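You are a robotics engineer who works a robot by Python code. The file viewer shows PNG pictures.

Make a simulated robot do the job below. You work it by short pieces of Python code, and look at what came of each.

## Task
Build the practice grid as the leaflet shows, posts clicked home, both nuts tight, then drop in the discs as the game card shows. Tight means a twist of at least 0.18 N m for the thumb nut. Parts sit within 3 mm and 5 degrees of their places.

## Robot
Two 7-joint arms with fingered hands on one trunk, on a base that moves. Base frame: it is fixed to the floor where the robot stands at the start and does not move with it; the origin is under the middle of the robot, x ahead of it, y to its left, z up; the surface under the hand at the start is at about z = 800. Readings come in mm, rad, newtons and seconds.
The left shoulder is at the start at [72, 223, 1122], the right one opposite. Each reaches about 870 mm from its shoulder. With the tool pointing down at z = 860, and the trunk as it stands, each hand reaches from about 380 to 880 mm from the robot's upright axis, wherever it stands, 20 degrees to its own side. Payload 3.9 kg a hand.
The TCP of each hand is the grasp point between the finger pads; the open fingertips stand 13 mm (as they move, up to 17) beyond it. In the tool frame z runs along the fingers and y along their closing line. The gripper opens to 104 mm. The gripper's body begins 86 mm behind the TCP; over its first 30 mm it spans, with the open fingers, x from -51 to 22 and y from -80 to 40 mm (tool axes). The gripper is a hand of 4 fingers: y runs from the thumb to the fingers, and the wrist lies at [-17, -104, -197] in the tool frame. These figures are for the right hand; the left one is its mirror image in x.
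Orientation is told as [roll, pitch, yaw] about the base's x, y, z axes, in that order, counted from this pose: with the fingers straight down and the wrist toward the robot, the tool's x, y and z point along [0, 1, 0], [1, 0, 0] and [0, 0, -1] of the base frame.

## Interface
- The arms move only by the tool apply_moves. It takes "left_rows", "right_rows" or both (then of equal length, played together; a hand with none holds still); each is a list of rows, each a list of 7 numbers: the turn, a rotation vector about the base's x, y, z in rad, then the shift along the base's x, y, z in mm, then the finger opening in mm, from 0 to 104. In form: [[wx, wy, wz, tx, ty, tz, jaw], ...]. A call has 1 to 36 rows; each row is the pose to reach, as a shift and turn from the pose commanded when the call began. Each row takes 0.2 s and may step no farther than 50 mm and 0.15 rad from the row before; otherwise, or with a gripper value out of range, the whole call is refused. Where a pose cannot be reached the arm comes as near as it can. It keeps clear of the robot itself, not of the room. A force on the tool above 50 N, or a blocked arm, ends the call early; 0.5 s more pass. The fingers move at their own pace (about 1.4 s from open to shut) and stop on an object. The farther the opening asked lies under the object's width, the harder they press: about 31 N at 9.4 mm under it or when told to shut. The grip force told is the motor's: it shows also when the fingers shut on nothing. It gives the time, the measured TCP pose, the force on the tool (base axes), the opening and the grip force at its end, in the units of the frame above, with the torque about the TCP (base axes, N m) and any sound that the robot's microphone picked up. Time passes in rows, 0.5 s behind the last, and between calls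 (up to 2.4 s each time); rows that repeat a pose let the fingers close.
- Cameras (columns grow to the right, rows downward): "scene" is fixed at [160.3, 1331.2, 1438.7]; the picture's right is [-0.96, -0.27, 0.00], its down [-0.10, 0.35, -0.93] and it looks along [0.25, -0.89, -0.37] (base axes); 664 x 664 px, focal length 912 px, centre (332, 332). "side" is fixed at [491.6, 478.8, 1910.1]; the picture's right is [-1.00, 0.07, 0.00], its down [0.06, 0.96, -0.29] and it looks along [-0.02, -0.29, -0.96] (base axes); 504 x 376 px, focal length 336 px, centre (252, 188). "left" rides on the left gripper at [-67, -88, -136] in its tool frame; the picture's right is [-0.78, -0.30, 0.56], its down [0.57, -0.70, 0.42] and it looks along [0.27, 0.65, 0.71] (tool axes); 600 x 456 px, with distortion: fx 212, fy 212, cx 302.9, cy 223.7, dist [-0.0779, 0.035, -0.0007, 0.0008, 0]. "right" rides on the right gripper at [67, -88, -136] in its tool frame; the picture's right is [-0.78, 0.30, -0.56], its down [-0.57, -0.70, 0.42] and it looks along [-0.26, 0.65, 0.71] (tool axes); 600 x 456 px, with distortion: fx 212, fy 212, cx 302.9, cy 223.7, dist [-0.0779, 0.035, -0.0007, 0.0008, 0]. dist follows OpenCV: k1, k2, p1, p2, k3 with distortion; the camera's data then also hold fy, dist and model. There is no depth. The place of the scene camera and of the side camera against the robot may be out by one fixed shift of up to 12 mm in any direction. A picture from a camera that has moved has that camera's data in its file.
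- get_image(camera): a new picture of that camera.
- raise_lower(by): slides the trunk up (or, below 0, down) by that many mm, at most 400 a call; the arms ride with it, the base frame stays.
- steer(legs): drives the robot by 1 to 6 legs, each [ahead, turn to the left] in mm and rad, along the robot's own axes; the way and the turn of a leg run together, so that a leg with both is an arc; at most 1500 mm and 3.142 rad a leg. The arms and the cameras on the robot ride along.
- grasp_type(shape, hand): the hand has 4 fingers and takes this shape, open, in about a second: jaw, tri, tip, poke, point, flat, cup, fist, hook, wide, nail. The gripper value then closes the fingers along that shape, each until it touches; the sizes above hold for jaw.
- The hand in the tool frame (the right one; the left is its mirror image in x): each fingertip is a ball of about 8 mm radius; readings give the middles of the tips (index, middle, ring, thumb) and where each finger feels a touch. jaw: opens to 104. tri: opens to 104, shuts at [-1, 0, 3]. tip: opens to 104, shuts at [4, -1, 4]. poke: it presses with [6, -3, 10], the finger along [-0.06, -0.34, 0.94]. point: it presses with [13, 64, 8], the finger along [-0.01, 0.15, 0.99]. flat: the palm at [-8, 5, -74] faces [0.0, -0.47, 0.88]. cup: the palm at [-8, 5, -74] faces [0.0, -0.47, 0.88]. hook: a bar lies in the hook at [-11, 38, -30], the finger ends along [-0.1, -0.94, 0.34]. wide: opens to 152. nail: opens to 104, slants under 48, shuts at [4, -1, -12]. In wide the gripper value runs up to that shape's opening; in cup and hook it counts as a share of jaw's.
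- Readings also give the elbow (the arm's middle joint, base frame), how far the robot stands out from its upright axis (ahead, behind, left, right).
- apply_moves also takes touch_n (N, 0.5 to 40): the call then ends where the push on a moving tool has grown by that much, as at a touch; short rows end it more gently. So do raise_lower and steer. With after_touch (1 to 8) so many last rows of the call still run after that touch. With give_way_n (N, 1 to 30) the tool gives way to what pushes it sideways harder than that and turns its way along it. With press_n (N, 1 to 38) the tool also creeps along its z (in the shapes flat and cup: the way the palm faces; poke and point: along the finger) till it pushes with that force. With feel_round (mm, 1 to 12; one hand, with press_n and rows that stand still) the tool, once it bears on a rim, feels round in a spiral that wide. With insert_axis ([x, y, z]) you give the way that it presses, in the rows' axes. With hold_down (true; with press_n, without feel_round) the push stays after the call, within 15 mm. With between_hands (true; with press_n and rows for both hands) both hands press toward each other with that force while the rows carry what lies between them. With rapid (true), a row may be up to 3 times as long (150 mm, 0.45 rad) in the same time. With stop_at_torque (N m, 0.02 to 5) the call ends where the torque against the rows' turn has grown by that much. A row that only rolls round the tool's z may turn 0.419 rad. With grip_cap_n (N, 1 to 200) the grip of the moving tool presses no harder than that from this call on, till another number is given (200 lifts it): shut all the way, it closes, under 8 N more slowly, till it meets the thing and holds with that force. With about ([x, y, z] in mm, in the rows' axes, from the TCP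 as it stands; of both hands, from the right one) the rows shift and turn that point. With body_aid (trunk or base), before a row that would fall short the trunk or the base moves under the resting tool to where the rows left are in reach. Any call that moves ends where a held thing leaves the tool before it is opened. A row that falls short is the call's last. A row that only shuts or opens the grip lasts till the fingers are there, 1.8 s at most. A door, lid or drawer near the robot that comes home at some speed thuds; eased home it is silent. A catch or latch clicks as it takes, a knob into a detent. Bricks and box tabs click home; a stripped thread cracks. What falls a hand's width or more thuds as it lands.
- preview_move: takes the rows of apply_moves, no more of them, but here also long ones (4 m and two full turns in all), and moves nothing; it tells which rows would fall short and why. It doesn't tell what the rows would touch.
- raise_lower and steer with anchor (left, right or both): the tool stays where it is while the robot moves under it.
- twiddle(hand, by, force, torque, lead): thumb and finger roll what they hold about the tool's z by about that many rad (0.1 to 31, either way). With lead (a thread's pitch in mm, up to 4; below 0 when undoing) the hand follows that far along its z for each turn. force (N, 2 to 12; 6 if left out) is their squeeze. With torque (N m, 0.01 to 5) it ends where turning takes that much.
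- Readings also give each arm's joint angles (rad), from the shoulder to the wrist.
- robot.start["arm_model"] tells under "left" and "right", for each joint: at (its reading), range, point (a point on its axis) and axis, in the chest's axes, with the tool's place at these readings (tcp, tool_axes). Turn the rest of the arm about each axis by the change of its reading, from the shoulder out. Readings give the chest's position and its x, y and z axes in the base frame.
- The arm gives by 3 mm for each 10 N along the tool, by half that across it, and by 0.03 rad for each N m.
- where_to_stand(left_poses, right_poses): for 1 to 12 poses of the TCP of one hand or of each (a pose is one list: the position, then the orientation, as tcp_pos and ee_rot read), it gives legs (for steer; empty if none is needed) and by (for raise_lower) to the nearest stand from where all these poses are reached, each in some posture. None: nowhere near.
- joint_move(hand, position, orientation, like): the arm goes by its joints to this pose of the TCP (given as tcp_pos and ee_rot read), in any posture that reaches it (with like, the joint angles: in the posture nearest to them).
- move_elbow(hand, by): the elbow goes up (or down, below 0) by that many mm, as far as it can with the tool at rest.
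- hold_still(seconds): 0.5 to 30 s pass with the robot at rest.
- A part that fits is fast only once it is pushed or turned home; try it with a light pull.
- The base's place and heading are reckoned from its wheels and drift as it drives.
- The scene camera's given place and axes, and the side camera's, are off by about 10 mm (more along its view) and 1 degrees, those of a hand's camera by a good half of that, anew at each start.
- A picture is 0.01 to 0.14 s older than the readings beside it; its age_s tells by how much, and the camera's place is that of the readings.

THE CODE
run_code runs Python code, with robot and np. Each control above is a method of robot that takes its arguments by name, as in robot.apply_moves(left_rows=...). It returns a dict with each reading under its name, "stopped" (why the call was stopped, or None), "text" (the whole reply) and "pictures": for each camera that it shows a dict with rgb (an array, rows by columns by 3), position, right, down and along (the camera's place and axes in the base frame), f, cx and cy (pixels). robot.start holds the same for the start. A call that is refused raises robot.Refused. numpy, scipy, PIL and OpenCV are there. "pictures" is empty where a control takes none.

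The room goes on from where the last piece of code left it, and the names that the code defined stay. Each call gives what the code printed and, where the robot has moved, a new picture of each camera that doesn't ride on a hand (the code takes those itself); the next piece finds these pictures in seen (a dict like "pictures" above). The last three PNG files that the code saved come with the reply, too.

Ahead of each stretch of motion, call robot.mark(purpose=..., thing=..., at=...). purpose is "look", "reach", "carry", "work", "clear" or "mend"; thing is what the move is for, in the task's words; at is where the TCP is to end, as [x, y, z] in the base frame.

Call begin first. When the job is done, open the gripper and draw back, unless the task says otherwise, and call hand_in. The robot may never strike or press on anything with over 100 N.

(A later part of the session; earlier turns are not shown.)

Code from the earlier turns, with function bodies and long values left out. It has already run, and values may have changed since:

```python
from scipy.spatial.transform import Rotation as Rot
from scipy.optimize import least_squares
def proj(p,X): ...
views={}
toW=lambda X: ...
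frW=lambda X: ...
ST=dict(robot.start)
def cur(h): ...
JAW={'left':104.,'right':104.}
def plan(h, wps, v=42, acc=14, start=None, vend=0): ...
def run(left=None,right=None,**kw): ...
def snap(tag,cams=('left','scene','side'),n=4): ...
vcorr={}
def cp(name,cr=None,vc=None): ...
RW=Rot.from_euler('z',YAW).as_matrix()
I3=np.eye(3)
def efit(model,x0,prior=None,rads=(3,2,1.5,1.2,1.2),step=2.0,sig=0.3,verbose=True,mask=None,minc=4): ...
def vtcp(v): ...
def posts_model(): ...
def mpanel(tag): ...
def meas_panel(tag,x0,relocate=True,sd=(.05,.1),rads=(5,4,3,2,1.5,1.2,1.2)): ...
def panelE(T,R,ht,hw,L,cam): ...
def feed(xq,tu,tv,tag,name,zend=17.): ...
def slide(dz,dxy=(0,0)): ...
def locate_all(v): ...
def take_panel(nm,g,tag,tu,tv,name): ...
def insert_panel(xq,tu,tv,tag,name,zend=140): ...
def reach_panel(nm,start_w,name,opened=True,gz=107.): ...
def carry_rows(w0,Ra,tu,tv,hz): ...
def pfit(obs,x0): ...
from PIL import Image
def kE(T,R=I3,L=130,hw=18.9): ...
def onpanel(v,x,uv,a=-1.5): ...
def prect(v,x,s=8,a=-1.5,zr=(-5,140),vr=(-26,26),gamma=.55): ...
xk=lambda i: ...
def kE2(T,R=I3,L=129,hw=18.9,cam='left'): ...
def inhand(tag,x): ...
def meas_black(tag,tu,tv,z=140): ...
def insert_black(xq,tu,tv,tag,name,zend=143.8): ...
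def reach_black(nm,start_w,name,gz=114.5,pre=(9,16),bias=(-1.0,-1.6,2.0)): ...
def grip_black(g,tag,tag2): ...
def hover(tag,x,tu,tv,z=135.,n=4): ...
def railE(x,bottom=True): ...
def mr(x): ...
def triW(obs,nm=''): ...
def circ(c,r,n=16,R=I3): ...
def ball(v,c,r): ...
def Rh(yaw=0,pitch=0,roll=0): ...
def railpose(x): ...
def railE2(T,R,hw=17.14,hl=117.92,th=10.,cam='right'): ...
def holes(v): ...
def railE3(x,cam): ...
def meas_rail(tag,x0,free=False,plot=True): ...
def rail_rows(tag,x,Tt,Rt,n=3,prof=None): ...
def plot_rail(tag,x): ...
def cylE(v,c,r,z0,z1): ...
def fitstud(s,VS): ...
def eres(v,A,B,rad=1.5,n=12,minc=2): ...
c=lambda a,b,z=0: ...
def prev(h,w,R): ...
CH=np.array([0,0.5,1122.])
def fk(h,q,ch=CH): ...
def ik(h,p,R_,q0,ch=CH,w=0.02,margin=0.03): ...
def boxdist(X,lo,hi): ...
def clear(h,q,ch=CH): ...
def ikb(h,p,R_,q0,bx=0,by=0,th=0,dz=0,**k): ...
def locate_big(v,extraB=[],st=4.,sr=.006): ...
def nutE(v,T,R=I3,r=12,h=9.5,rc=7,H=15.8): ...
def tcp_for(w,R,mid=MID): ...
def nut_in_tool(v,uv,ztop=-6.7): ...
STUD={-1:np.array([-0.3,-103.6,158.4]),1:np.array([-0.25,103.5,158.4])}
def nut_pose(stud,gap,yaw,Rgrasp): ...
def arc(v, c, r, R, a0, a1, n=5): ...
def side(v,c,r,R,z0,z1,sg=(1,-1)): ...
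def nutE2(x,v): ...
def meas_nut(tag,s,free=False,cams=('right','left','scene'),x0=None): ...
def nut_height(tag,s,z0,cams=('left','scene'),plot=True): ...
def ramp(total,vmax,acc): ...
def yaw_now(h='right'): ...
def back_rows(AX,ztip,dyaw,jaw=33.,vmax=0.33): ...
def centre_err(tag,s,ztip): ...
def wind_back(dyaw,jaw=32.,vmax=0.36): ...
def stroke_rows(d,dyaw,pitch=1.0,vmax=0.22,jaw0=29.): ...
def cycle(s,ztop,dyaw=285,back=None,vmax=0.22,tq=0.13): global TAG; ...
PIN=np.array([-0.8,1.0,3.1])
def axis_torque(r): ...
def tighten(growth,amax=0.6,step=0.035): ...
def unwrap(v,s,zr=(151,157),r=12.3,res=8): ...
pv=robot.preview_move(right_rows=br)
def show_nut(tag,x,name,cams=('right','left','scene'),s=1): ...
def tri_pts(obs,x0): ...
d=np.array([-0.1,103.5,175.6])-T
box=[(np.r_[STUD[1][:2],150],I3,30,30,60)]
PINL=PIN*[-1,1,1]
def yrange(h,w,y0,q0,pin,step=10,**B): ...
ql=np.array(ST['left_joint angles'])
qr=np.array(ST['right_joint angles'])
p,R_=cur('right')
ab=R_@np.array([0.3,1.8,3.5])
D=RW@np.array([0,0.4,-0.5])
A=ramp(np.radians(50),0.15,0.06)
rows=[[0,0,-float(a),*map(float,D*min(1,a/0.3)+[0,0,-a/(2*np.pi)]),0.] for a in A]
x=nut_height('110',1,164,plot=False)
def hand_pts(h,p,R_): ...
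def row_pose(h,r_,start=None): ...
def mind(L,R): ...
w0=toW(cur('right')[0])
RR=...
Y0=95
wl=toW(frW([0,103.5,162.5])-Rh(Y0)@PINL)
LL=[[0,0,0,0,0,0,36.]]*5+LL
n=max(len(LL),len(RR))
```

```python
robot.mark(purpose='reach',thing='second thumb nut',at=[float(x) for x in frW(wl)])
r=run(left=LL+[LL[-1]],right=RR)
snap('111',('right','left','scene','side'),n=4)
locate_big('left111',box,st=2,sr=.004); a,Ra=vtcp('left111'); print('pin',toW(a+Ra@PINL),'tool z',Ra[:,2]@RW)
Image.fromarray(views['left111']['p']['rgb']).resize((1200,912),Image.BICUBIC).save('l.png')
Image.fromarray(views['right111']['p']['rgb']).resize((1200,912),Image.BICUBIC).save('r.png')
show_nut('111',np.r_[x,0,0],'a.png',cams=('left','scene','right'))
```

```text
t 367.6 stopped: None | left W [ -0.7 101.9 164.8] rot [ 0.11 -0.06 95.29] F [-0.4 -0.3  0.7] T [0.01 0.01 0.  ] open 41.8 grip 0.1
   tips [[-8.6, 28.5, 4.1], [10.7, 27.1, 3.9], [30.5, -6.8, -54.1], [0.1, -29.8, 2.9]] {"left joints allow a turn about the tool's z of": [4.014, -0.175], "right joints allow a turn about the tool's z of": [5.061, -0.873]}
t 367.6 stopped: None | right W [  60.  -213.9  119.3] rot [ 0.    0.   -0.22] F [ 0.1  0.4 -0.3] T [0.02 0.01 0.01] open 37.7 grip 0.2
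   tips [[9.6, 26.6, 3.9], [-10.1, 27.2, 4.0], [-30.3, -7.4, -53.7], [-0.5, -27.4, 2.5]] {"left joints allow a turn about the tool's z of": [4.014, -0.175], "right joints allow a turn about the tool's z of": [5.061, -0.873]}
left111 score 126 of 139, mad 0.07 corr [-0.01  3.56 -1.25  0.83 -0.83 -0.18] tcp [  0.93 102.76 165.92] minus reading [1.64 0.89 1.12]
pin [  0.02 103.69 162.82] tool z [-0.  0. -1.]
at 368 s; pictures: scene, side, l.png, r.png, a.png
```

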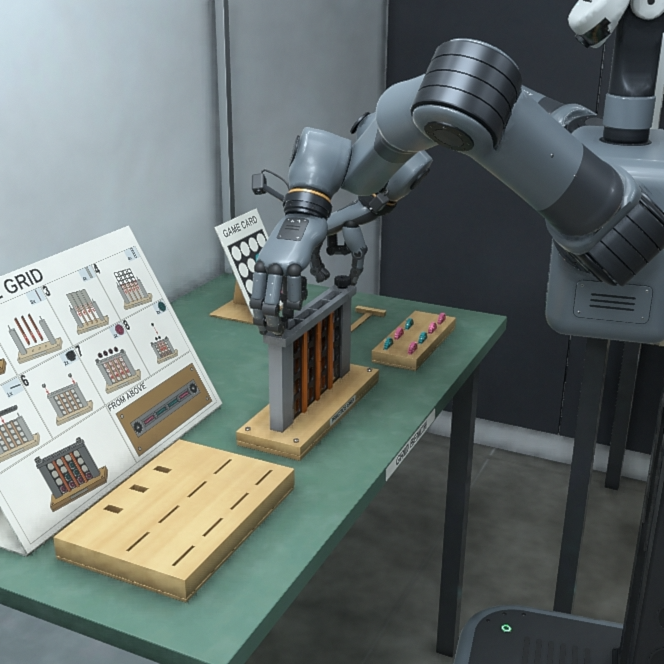

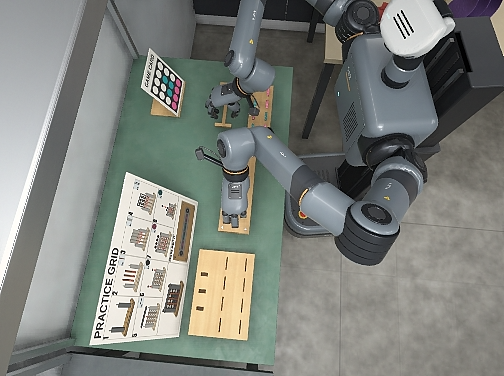

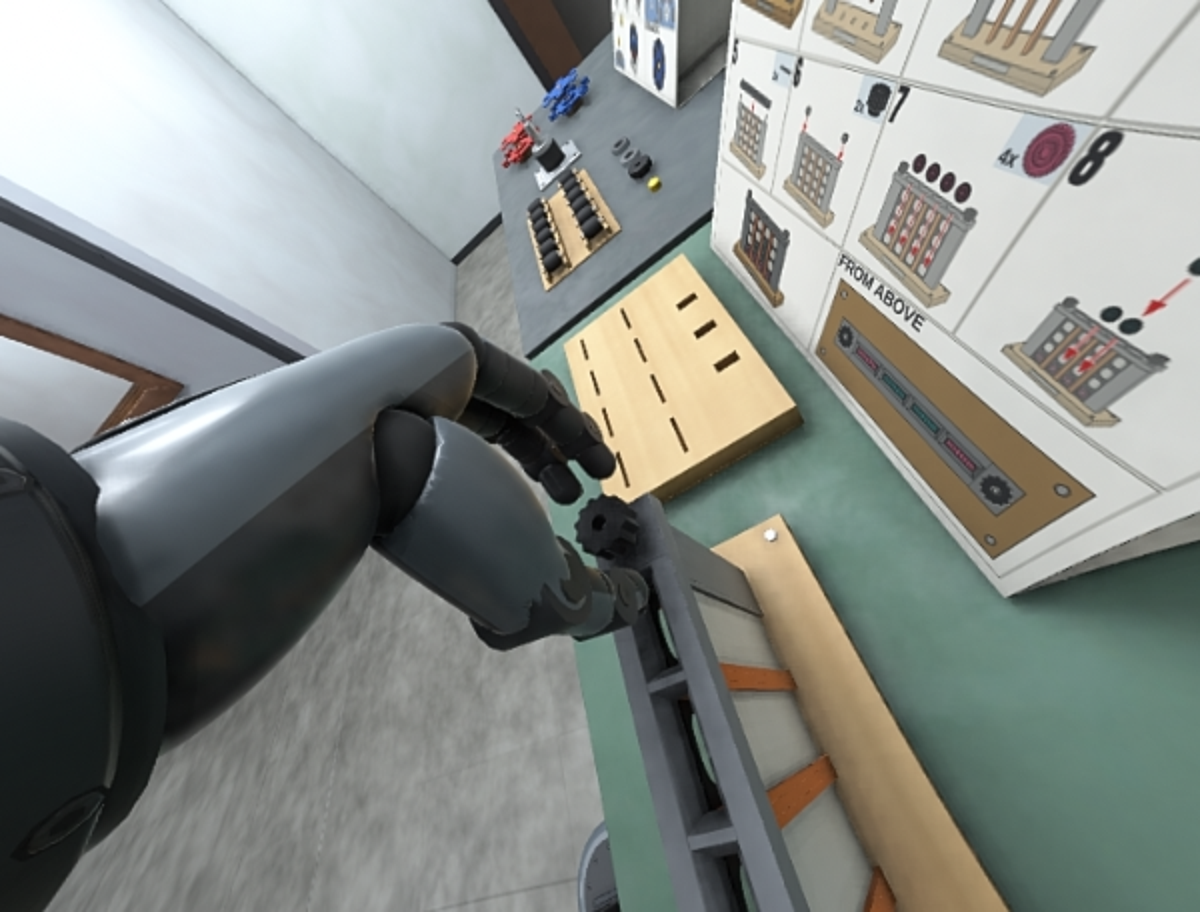

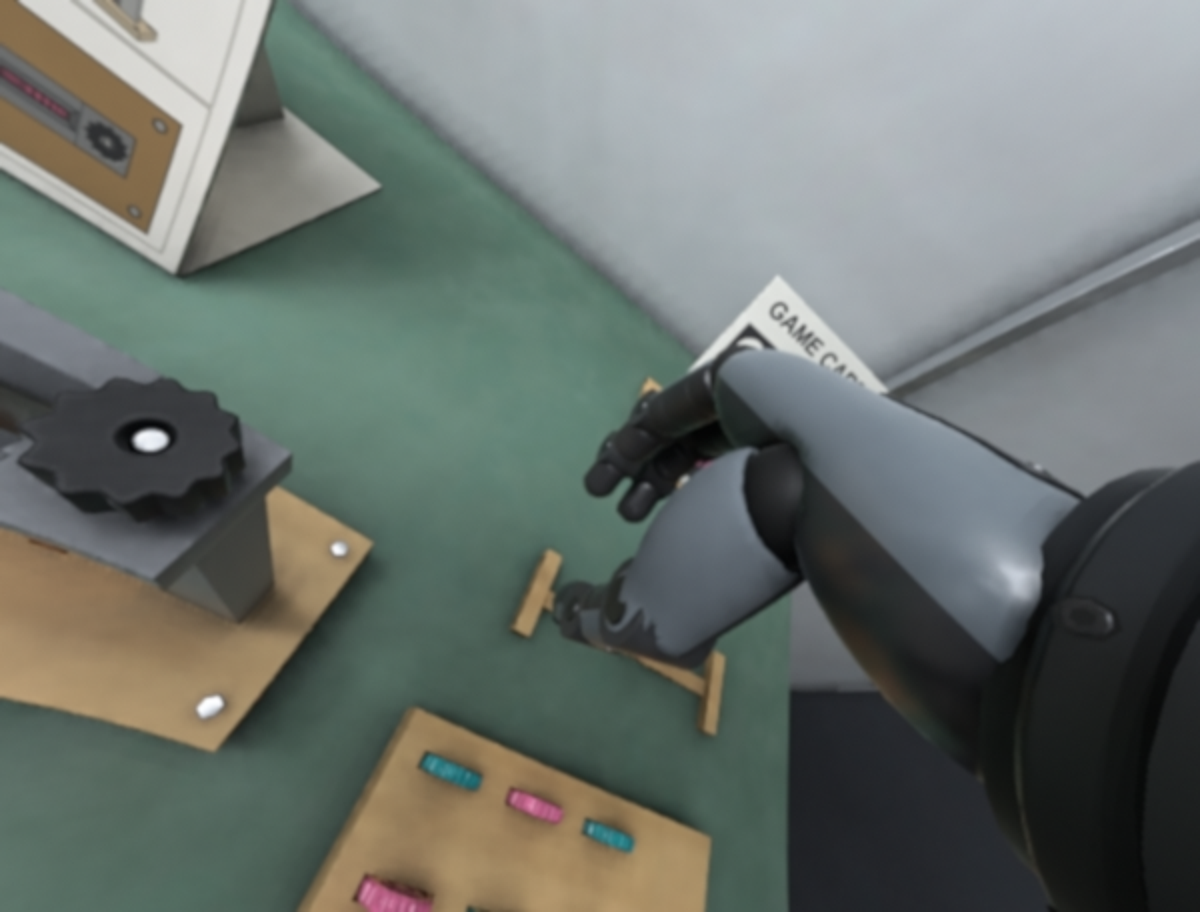

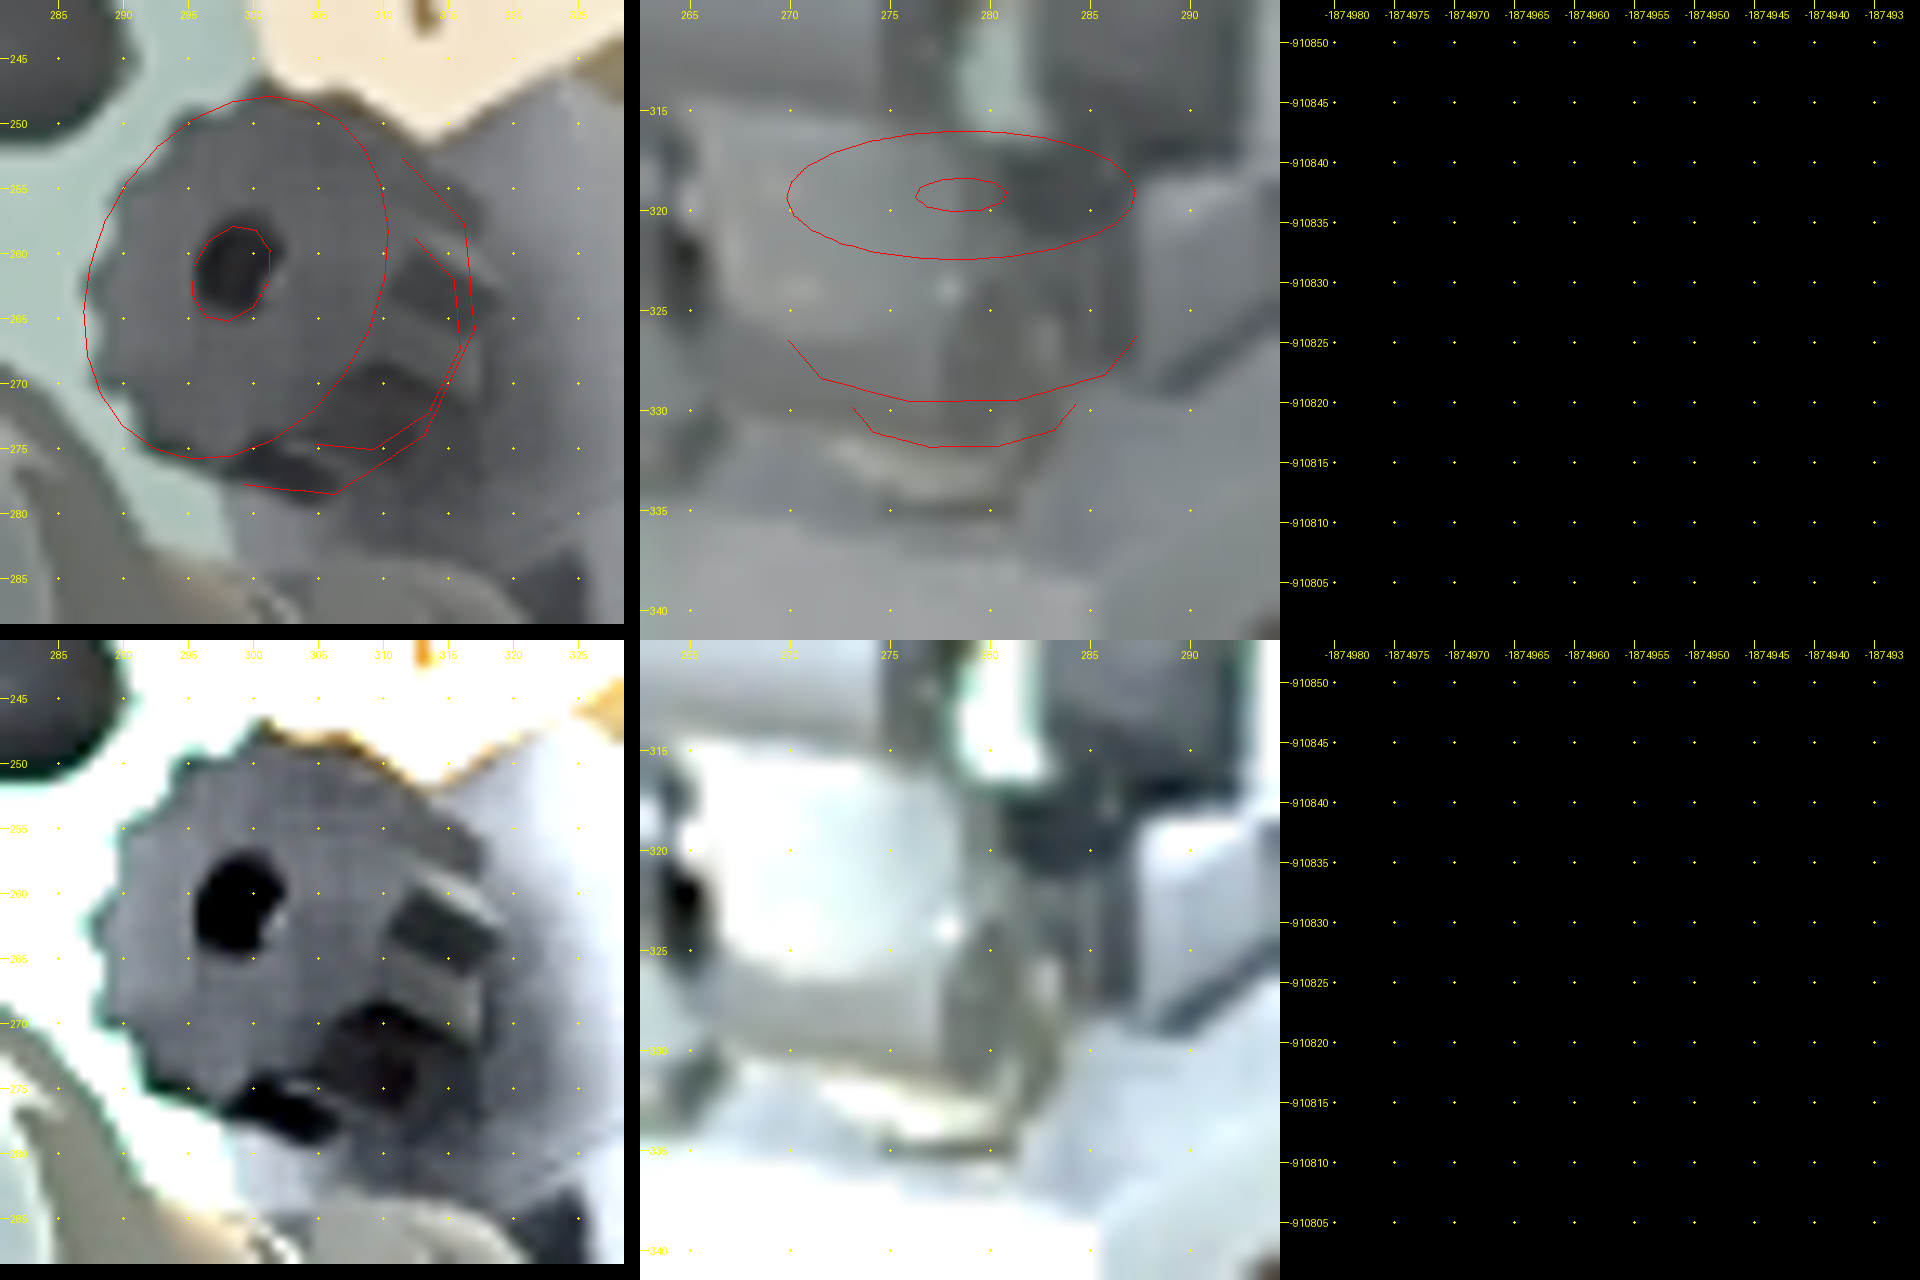

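```python
def pin(h): return PIN if h=='right' else PINL
def wind_back(dyaw,jaw=32.,vmax=0.36,h='left'):
    p,R_=cur(h); ab=R_@pin(h); w0=Rot.from_rotvec(0.8*np.cross(R_[:,2],[0,0,-1.]))
    rows=[[*map(float,w0.as_rotvec()),0,0,0,jaw]]+[[*map(float,(Rot.from_rotvec([0,0,a])*w0).as_rotvec()),0,0,0,jaw] for a in ramp(np.radians(dyaw),vmax,0.09)]
    return run(**{h:rows+[rows[-1]]},about=[float(x) for x in ab])
def stroke_rows(d,dyaw,pitch=1.0,vmax=0.22,jaw0=29.,h='left'):
    p,R_=cur(h); ab=R_@pin(h); zt=np.array([0,0,-1.]); D=RW@np.array(d,float)
    rows=[[0,0,0,*map(float,D),jaw0],[0,0,0,*map(float,D),0.]]
    rows+=[[*map(float,zt*a),*map(float,D+zt*pitch*a/(2*np.pi)),0.] for a in ramp(np.radians(dyaw),vmax,0.07)]
    return rows,[float(x) for x in ab]
def centre_err(tag,s,ztip,h='left'):
    locate_big(h+tag,[(np.r_[STUD[s][:2],150],I3,30,30,60)],st=2,sr=.004); a,Ra=vtcp(h+tag)
    d=np.r_[STUD[s][:2],ztip]-toW(a+Ra@pin(h)); print('centre error',d); return d
def axis_torque(r,h='left'):
    p,R_=cur(h); F=np.array(r.get(h+'_mean force',r[h+'_force'])); T=np.array(r[h+'_torque']); c=R_@pin(h)/1000
    return (T-np.cross(c,F))[2]
def hole_z(v,z0,s=1):
    # height of the nut's top from the far rim and the hole in a hand picture
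    def m(x): return {v:cp(v)},[(v,A,B) for A,B in circ(x,3.1,10)+arc(v,x,11.7,I3,100,260)],[]
    x0=np.r_[STUD[s][:2],z0]; return efit(m,x0,prior=lambda x:(x-x0)/[.2,.2,3],rads=(1.6,1.2,1.2),step=1.0,minc=2.5,verbose=False)
print(hole_z('left111',164.3))
STUD[1][0]=-0.15
a,Ra=vtcp('left111'); d=np.r_[STUD[1][:2],160.4]-toW(a+Ra@PINL); print(d)
rows,ab=stroke_rows(d,222,jaw0=32.)
pv=robot.preview_move(left_rows=rows)['text']; print(pv[:300])
if 'every row' in pv:
    robot.mark(purpose='work',thing='second thumb nut',at=[float(x) for x in frW([0,103.5,160])])
    r=run(left=rows,about=ab,grip_cap_n=8,stop_at_torque=0.13); print(axis_torque(r))
    snap('112',('left','scene'),n=4); centre_err('112',1,160); print(hole_z('left112',163.7))
    show_nut('112',np.r_[STUD[1][:2],163.7,0,0],'a.png',cams=('left','scene'))
```

```text
Traceback (most recent call last):
  File "code183", line 21, in <module>
    print(hole_z('left111',164.3))
          ~~~~~~^^^^^^^^^^^^^^^^^
  File "code183", line 20, in hole_z
    x0=np.r_[STUD[s][:2],z0]; return efit(m,x0,prior=lambda x:(x-x0)/[.2,.2,3],rads=(1.6,1.2,1.2),step=1.0,minc=2.5,verbose=False)
                                     ~~~~^^^^^^^^^^^^^^^^^^^^^^^^^^^^^^^^^^^^^^^^^^^^^^^^^^^^^^^^^^^^^^^^^^^^^^^^^^^^^^^^^^^^^^^^^
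  File "code22", line 35, in efit
    s=least_squares(res,x,x_scale='jac',max_nfev=30); x=s.x
  File "code22", line 32, in res
    r=np.concatenate(list(r.values()))/sig
      ~~~~~~~~~~~~~~^^^^^^^^^^^^^^^^^^
ValueError: need at least one array to concatenate
at 368 s; pictures: none, as the robot has not moved
```

```python
def hole_z(v,z0,s=1):
    p=cp(v); q=proj(p,frW(np.r_[STUD[s][:2],z0]))[0]; g=views[v]['p']['rgb'].astype(float).mean(2)
    for it in range(3):
        yy,xx=np.mgrid[int(q[1])-7:int(q[1])+8,int(q[0])-7:int(q[0])+8]; m=np.hypot(xx-q[0],yy-q[1])<5.5; G=g[yy,xx]
        bg=np.median(G[(~m)&(np.hypot(xx-q[0],yy-q[1])<7.5)]); w=np.clip(bg*0.8-G,0,None)*m
        if w.sum()<=0: return None
        q=np.array([(w*xx).sum(),(w*yy).sum()])/w.sum()
    s_=least_squares(lambda z:proj(p,frW(np.r_[STUD[s][:2],z]))[0]-q,[z0]); return round(float(s_.x[0]),2),q.round(1),s_.fun.round(2)
STUD[1][0]=-0.15
print(hole_z('left111',164.3))
a,Ra=vtcp('left111'); d=np.r_[STUD[1][:2],160.4]-toW(a+Ra@PINL); print(d)
rows,ab=stroke_rows(d,222,jaw0=32.)
pv=robot.preview_move(left_rows=rows)['text']; print(pv[:300])
if 'every row' in pv:
    robot.mark(purpose='work',thing='second thumb nut',at=[float(x) for x in frW([0,103.5,160])])
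    r=run(left=rows,about=ab,grip_cap_n=8,stop_at_torque=0.13); print(axis_torque(r))
    snap('112',('left','scene'),n=4); centre_err('112',1,160); print(hole_z('left112',163.7))
    show_nut('112',np.r_[STUD[1][:2],163.7,0,0],'a.png',cams=('left','scene'))
```

```text
(164.44, array([298.7, 261. ]), array([-0.29,  0.58]))
[-0.17 -0.19 -2.42]
every row is in reach
left fingertips at the last pose, as now bent (base frame): [[503.0, 231.0, 980.0], [518.0, 217.0, 980.0], [556.0, 228.0, 1038.0], [552.0, 265.0, 981.0]]
t 373.2 stopped: None | left W [ -1.3 104.1 163.6] rot [   0.17   -0.34 -127.13] F [ 2.6 -1.2 -0.8] T [ 0.   -0.01  0.03] open 19.4 grip 8.4
   tips [[-8.6, 15.9, 4.1], [11.6, 15.0, 4.5], [30.2, -5.5, -63.2], [0.3, -18.8, 1.9]] {'left_touch': [[-5.3, 10.3, 4.3], [8.5, 10.5, 3.9], None, [0.2, -12.8, 2.1]], "left joints allow a turn about the tool's z of": [0.175, -4.014]}
0.026616540345194537
left112 score 104 of 119, mad 0.07 corr [-0.37  0.11  1.94  1.26 -0.9   1.26] tcp [ -1.27 104.61 162.67] minus reading [ 0.02  0.5  -0.93]
centre error [1.09 0.19 0.42]
(162.76, array([296.9, 262. ]), array([ 0.05, -0.09]))
at 373 s; pictures: scene, side, a.png
```

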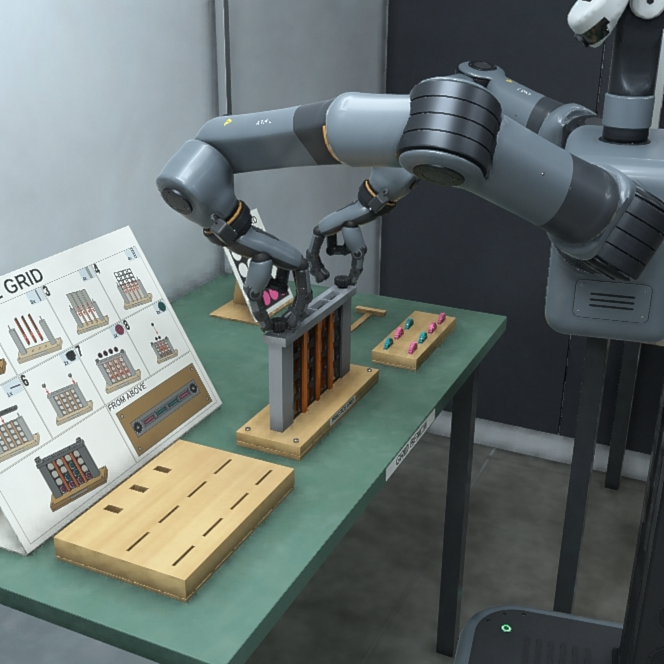

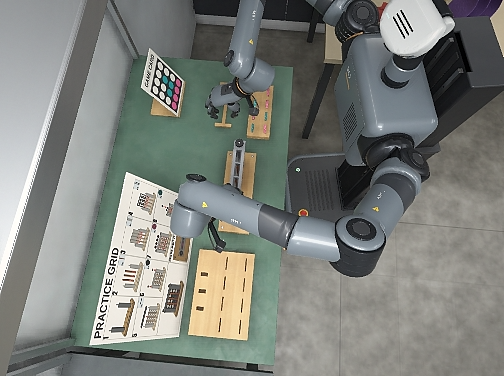

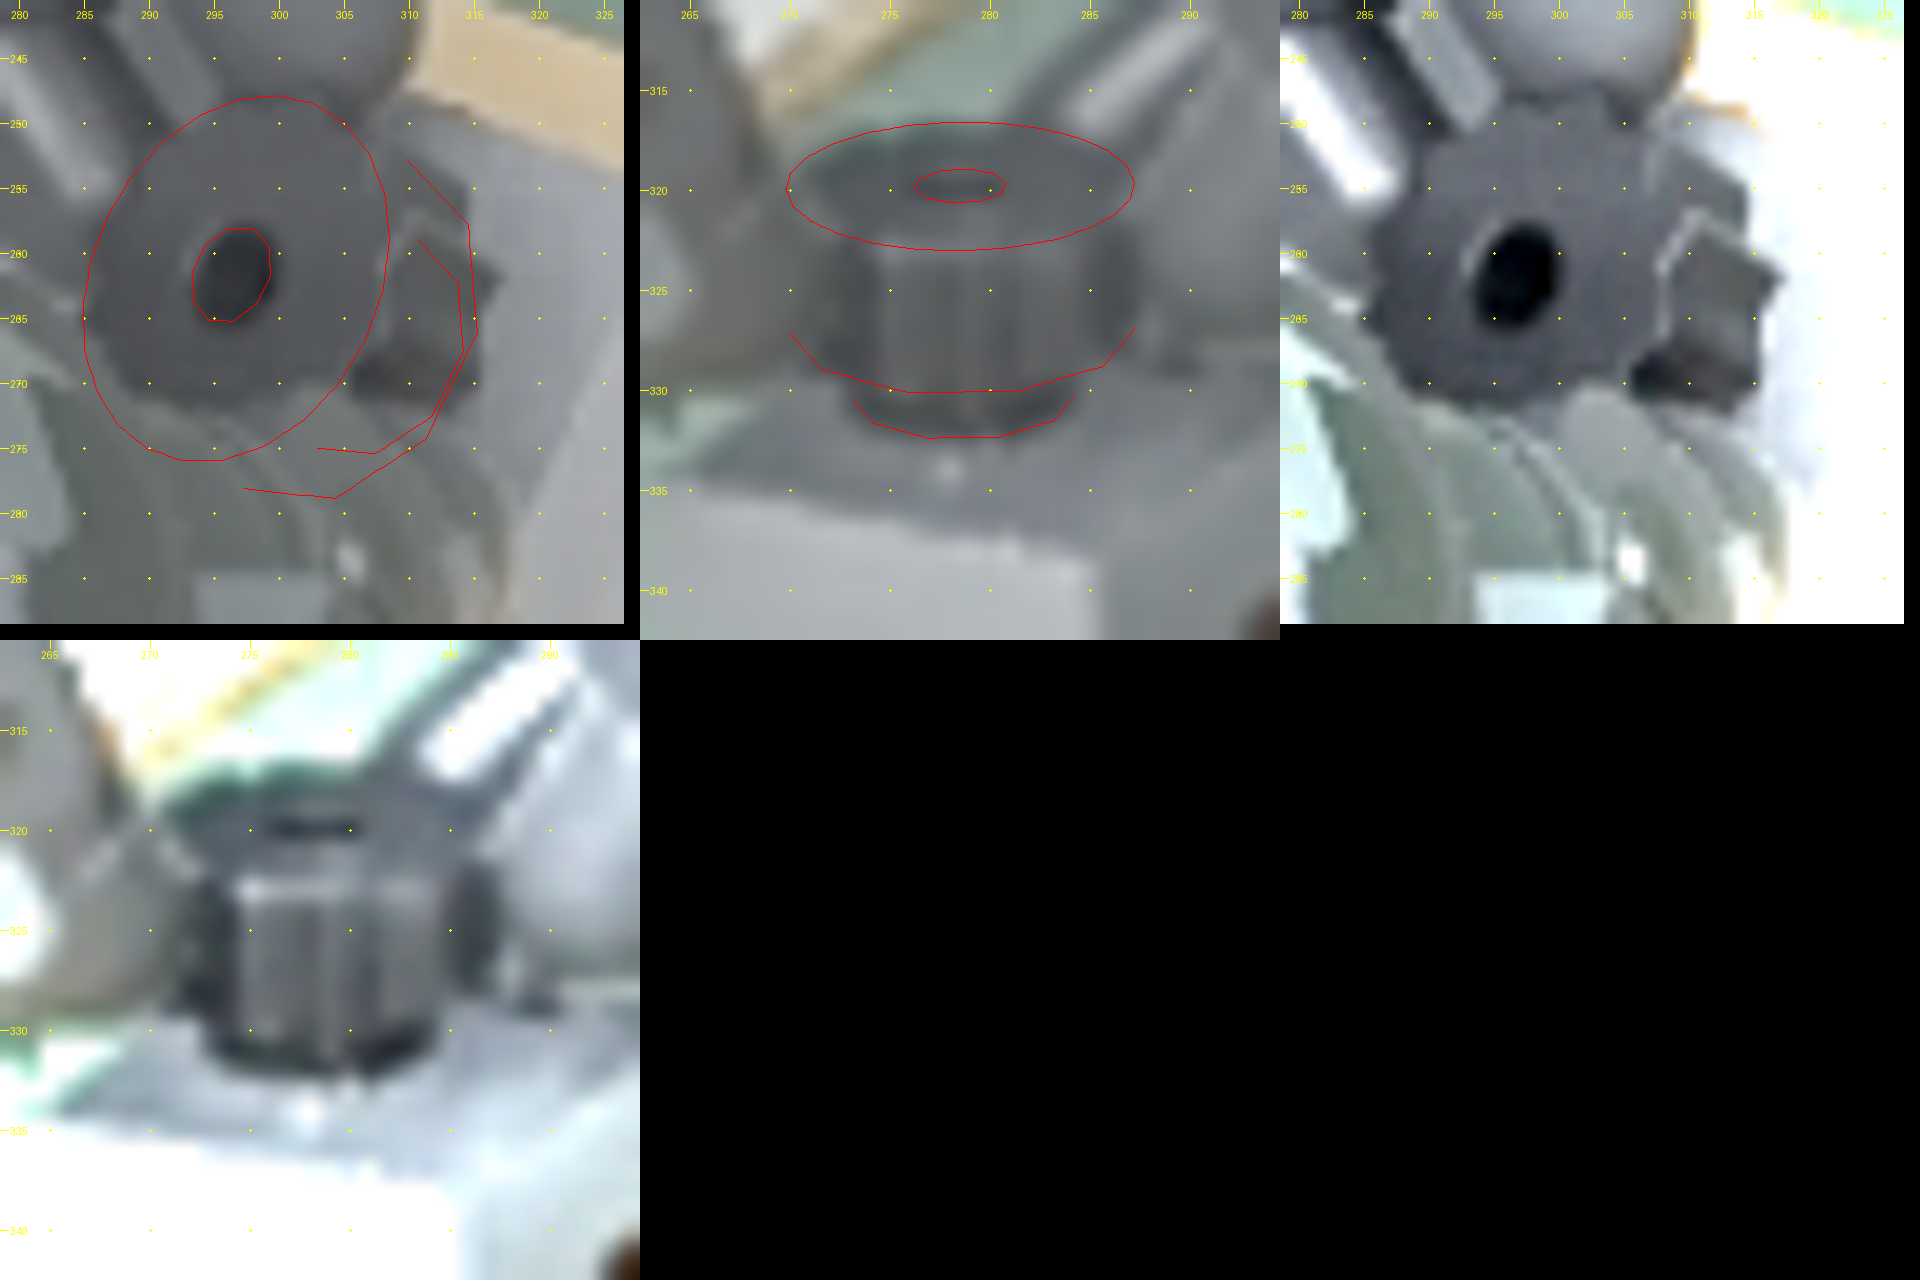

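```python
TAG=113
def cycleL(ztop,dyaw=222,vmax=0.22,tq=0.13):
    global TAG
    r=wind_back(95-yaw_now('left'))
    if r['stopped']: return r,ztop
    t=str(TAG); TAG+=1; snap(t,('left','scene'),n=4)
    d=centre_err(t,1,max(ztop-3.8,156.6)); print('count says',round(ztop,2),'hole says',hole_z('left'+t,ztop))
    if np.abs(d).max()>4: r['stopped']='large centre error'; return r,ztop
    d=np.where(np.abs(d)>0.7,0.7*d,0)
    rows,ab=stroke_rows(d,dyaw,pitch=1.0,vmax=vmax)
    y0=yaw_now('left'); r=run(left=rows,about=ab,grip_cap_n=8,stop_at_torque=tq)
    return r,ztop-(y0-yaw_now('left'))/360
zt=163.7
for k in range(4):
    r,zt=cycleL(zt); print('--- axis torque %.3f, top by count %.2f'%(axis_torque(r),zt))
    if r['stopped']: break
t=str(TAG); TAG+=1; snap(t,('left','scene'),n=4); centre_err(t,1,zt-3.8); print(hole_z('left'+t,zt))
show_nut(t,np.r_[STUD[1][:2],zt,0,0],'a.png',cams=('left','scene'))
```

```text
t 376.9 stopped: None | left W [  0.5 101.8 162.6] rot [-0.34  0.11 95.52] F [-1.3  0.4  0.2] T [0.   0.   0.04] open 32.9 grip 0.1
   tips [[-8.9, 23.3, 3.4], [11.1, 24.6, 4.3], [29.9, -7.8, -54.0], [-0.2, -24.5, 3.0]] {"left joints allow a turn about the tool's z of": [4.014, -0.175]}
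left113 score 126 of 139, mad 0.07 corr [-0.19  1.89 -1.06  1.46 -1.2   0.33] tcp [  1.56 101.2  164.  ] minus reading [ 1.04 -0.57  1.4 ]
centre error [-0.83  1.38 -1.  ]
count says 163.7 hole says (163.7, array([296.9, 259. ]), array([-0.4 ,  0.78]))
t 382.4 stopped: None | left W [  0.4 103.1 161.3] rot [  -0.11   -0.23 -126.73] F [ 3.4 -1.   0.7] T [ 0.04 -0.05  0.03] open 19.1 grip 8.2
   tips [[-8.2, 15.7, 3.5], [11.3, 15.4, 4.0], [30.9, -3.9, -64.3], [-0.4, -19.6, 3.0]] {'left_touch': [[-5.0, 11.1, 3.7], [7.7, 11.6, 4.3], None, [0.9, -12.6, 3.4]], "left joints allow a turn about the tool's z of": [0.175, -4.014]}
--- axis torque 0.026, top by count 163.08
t 386.5 stopped: None | left W [ -0.8 101.9 161.8] rot [-0.06  0.34 95.01] F [-0.5 -0.3  0.3] T [-0.01 -0.02 -0.02] open 32.7 grip 0.1
   tips [[-9.5, 24.7, 4.7], [11.2, 23.6, 4.3], [29.5, -6.6, -53.8], [-0.6, -24.6, 3.5]] {"left joints allow a turn about the tool's z of": [4.014, -0.175]}
left114 score 127 of 140, mad 0.06 corr [-0.13  2.26 -0.74  0.38 -1.15 -1.06] tcp [ -0.26 102.77 162.25] minus reading [0.55 0.91 0.45]
centre error [ 0.99 -0.18  0.14]
count says 163.08 hole says (163.28, array([298. , 259.3]), array([-0.31,  0.62]))
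t 391.8 stopped: None | left W [  0.3 104.3 159.9] rot [   0.06    0.34 -127.36] F [ 1.7 -2.8  0.2] T [-0.05  0.    0.  ] open 18.7 grip 7.9
   tips [[-7.4, 16.9, 4.3], [10.8, 14.7, 4.1], [29.3, -3.6, -64.0], [0.4, -18.9, 2.7]] {'left_touch': [[-6.0, 11.0, 4.9], [7.5, 10.0, 4.0], None, [1.2, -12.8, 3.3]], "left joints allow a turn about the tool's z of": [0.175, -4.014]}
--- axis torque -0.002, top by count 162.46
t 395.4 stopped: None | left W [  0.1 102.7 159.3] rot [-0.23  0.29 95.07] F [-0.6  0.5 -0.3] T [-0.01 -0.01  0.02] open 31.9 grip 0.1
   tips [[-9.3, 24.1, 4.3], [11.3, 24.1, 3.7], [29.7, -7.6, -54.1], [-0.2, -25.5, 3.2]] {"left joints allow a turn about the tool's z of": [4.014, -0.175]}
left115 score 128 of 141, mad 0.07 corr [ 0.28  3.17 -0.84  2.1  -1.39 -0.13] tcp [  0.89 102.68 160.38] minus reading [ 0.83 -0.03  1.08]
centre error [-0.17 -0.1   1.39]
count says 162.46 hole says (162.5, array([296.2, 259.4]), array([-0.37,  0.73]))
t 400.7 stopped: None | left W [  1.1 104.  161.7] rot [   0.06   -0.11 -126.61] F [-1.3 -0.3  1.9] T [-0.06 -0.03  0.01] open 17.7 grip 5.6
   tips [[-7.6, 17.1, 4.6], [10.8, 16.0, 4.0], [29.9, -4.4, -64.9], [-0.7, -18.3, 3.9]] {'left_touch': [[-6.1, 11.9, 4.0], [7.7, 10.8, 4.0], None, [0.2, -11.7, 3.1]], "left joints allow a turn about the tool's z of": [0.175, -4.014]}
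--- axis torque 0.012, top by count 161.85
t 404.1 stopped: None | left W [  1.2 103.8 161.4] rot [-0.34  0.   95.18] F [-0.1 -0.  -1.4] T [0.   0.   0.02] open 31.5 grip 0.0
   tips [[-9.0, 23.5, 3.4], [10.4, 23.8, 3.5], [30.7, -6.6, -53.7], [0.2, -25.0, 3.8]] {"left joints allow a turn about the tool's z of": [4.014, -0.175]}
left116 score 127 of 140, mad 0.07 corr [-0.31  3.4  -0.29  0.33 -1.03 -0.63] tcp [  1.79 103.59 161.88] minus reading [ 0.59 -0.22  0.48]
centre error [-1.06 -1.02 -0.73]
count says 161.85 hole says (163.17, array([296.2, 261. ]), array([-0.46,  0.92]))
t 409.3 stopped: None | left W [ -1.4 104.2 160. ] rot [  -0.06   -0.23 -127.07] F [3.  1.6 0.9] T [ 0.04 -0.04  0.04] open 17.5 grip 8.6
   tips [[-7.8, 16.5, 4.3], [11.0, 15.5, 3.8], [29.5, -3.9, -64.6], [0.2, -18.5, 2.8]] {'left_touch': [[-5.3, 11.2, 4.1], [7.9, 9.8, 4.1], None, [0.2, -12.4, 2.9]], "left joints allow a turn about the tool's z of": [0.175, -4.014]}
--- axis torque 0.036, top by count 161.23
left117 score 103 of 120, mad 0.08 corr [ 0.75  0.67  2.01  1.31 -0.91 -0.31] tcp [ -1.15 104.68 159.75] minus reading [ 0.25  0.48 -0.25]
centre error [0.98 0.11 0.78]
(161.62, array([295.4, 261.5]), array([ 0.21, -0.41]))
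at 409 s; pictures: scene, side, a.png
```

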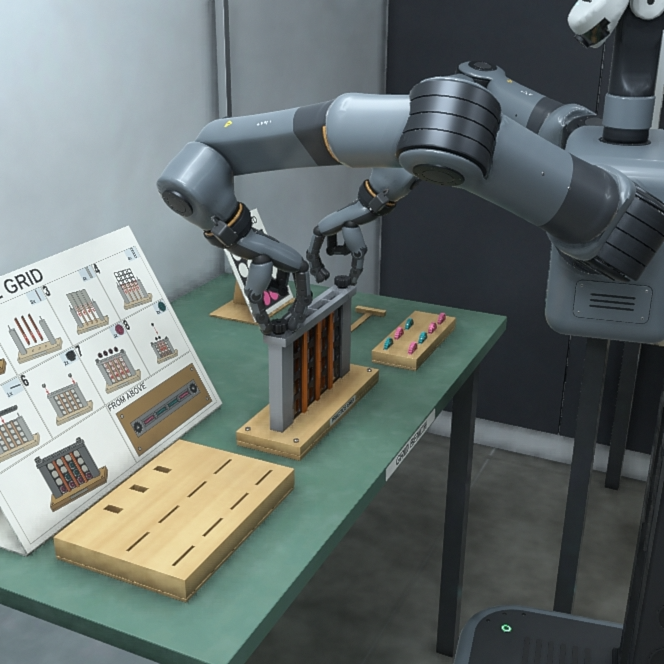

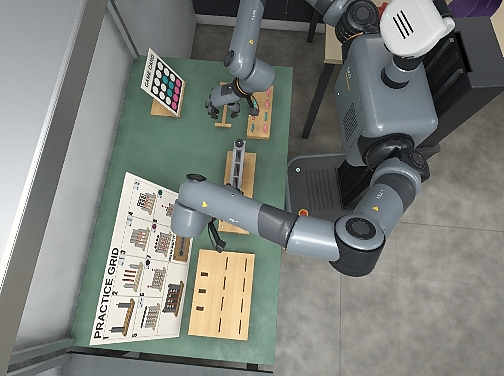

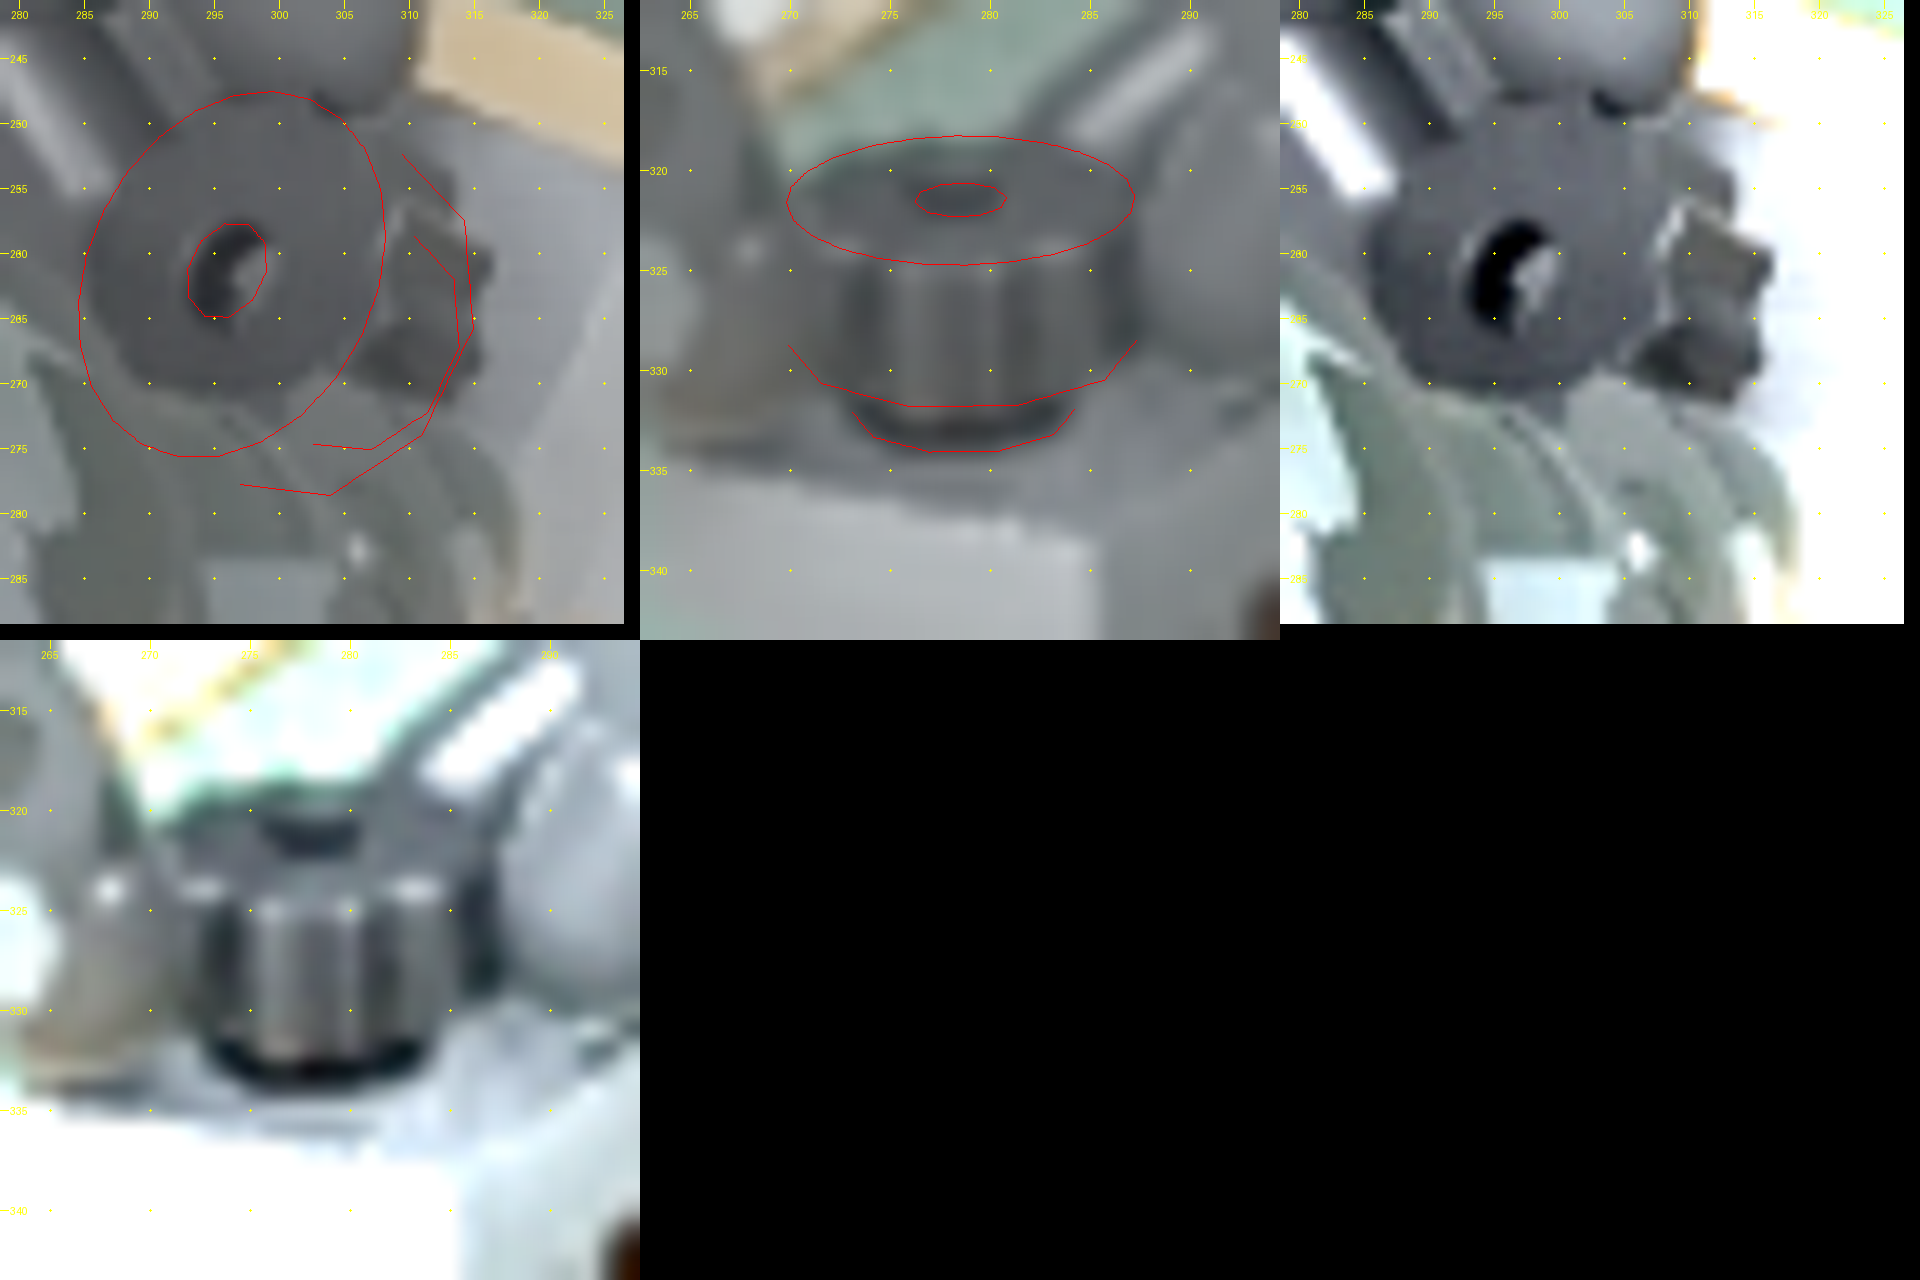

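```python
for k in range(3):
    r,zt=cycleL(zt,vmax=(0.22,0.18,0.15)[k],tq=0.115); print('--- axis torque %.3f, top by count %.2f'%(axis_torque(r),zt), r.get('heard'))
    if r['stopped']: break
t=str(TAG); TAG+=1; snap(t,('left','scene'),n=4); centre_err(t,1,156.6); print(hole_z('left'+t,zt))
show_nut(t,np.r_[STUD[1][:2],zt,0,0],'a.png',cams=('left','scene'))
```

```text
t 412.9 stopped: None | left W [ -1.1 102.5 159.2] rot [-0.23  0.52 95.07] F [-0.2 -0.3 -0.8] T [0.   0.   0.01] open 30.4 grip 0.1
   tips [[-9.2, 24.2, 3.5], [11.3, 23.8, 4.0], [30.5, -6.6, -53.8], [-0.9, -24.5, 3.0]] {"left joints allow a turn about the tool's z of": [4.014, -0.175]}
left118 score 127 of 140, mad 0.06 corr [-0.38  3.26 -0.81  1.21 -1.65  0.45] tcp [  0.28 102.22 160.57] minus reading [ 1.4  -0.3   1.37]
centre error [ 0.45  0.38 -0.03]
count says 161.23 hole says (162.68, array([296.9, 258.1]), array([-0.59,  1.16]))
t 418.0 stopped: None | left W [  1.4 103.8 158.6] rot [   0.17    0.06 -127.07] F [ 2.2  0.7 -0.5] T [-0.02 -0.   -0.01] open 17.2 grip 7.5
   tips [[-8.2, 15.2, 4.3], [11.3, 14.9, 2.7], [29.5, -4.6, -64.7], [-0.2, -18.2, 2.9]] {'left_touch': [[-4.2, 11.6, 3.2], [7.8, 10.6, 3.1], None, [-1.2, -12.7, 3.3]], "left joints allow a turn about the tool's z of": [0.175, -4.014]}
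--- axis torque -0.013, top by count 160.61 None
t 421.6 stopped: None | left W [  0.8 100.5 159.4] rot [-0.4   0.4  95.07] F [ 0.3  0.2 -0.3] T [ 0.02 -0.01  0.02] open 31.1 grip 0.0
   tips [[-8.9, 25.1, 4.0], [10.9, 23.2, 3.9], [30.3, -7.4, -54.1], [-1.2, -24.9, 2.7]] {"left joints allow a turn about the tool's z of": [4.014, -0.175]}
left119 score 125 of 140, mad 0.07 corr [-0.58  1.8   0.03  1.23 -1.02 -0.48] tcp [  0.75 100.87 160.36] minus reading [-0.08  0.37  0.96]
centre error [-0.03  1.72 -0.43]
count says 160.61 hole says (162.3, array([296. , 257.4]), array([-0.42,  0.81]))
t 427.1 stopped: stopped in row 23 (left hand): the torque grew by the amount asked; the commanded pose is now the measured one | left W [  1.8 103.7 158.9] rot [  0.34   0.34 -95.67] F [ 1.   0.9 -0.1] T [ 0.02 -0.05  0.15] open 19.3 grip 8.0
   tips [[-8.2, 17.1, 2.9], [11.5, 15.1, 3.5], [30.0, -4.0, -64.6], [-1.8, -18.3, 3.5]] {'left_touch': [[-7.0, 11.8, 2.9], [6.6, 10.6, 4.3], None, [-1.1, -11.4, 2.6]], "left joints allow a turn about the tool's z of": [0.698, -3.491], 'stopped in row 23 (left hand)': 'the torque grew by the amount asked; the commanded pose is now the measured one'}
--- axis torque 0.148, top by count 160.08 None
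left120 score 256 of 328, mad 0.10 corr [ 1.94  0.21  1.96  1.66 -0.53  0.41] tcp [ -0.12 104.29 158.82] minus reading [-1.93  0.58 -0.08]
centre error [-0.75  0.27  0.88]
(161.72, array([295.8, 260. ]), array([ 0.32, -0.64]))
at 427 s; pictures: scene, side, a.png
```

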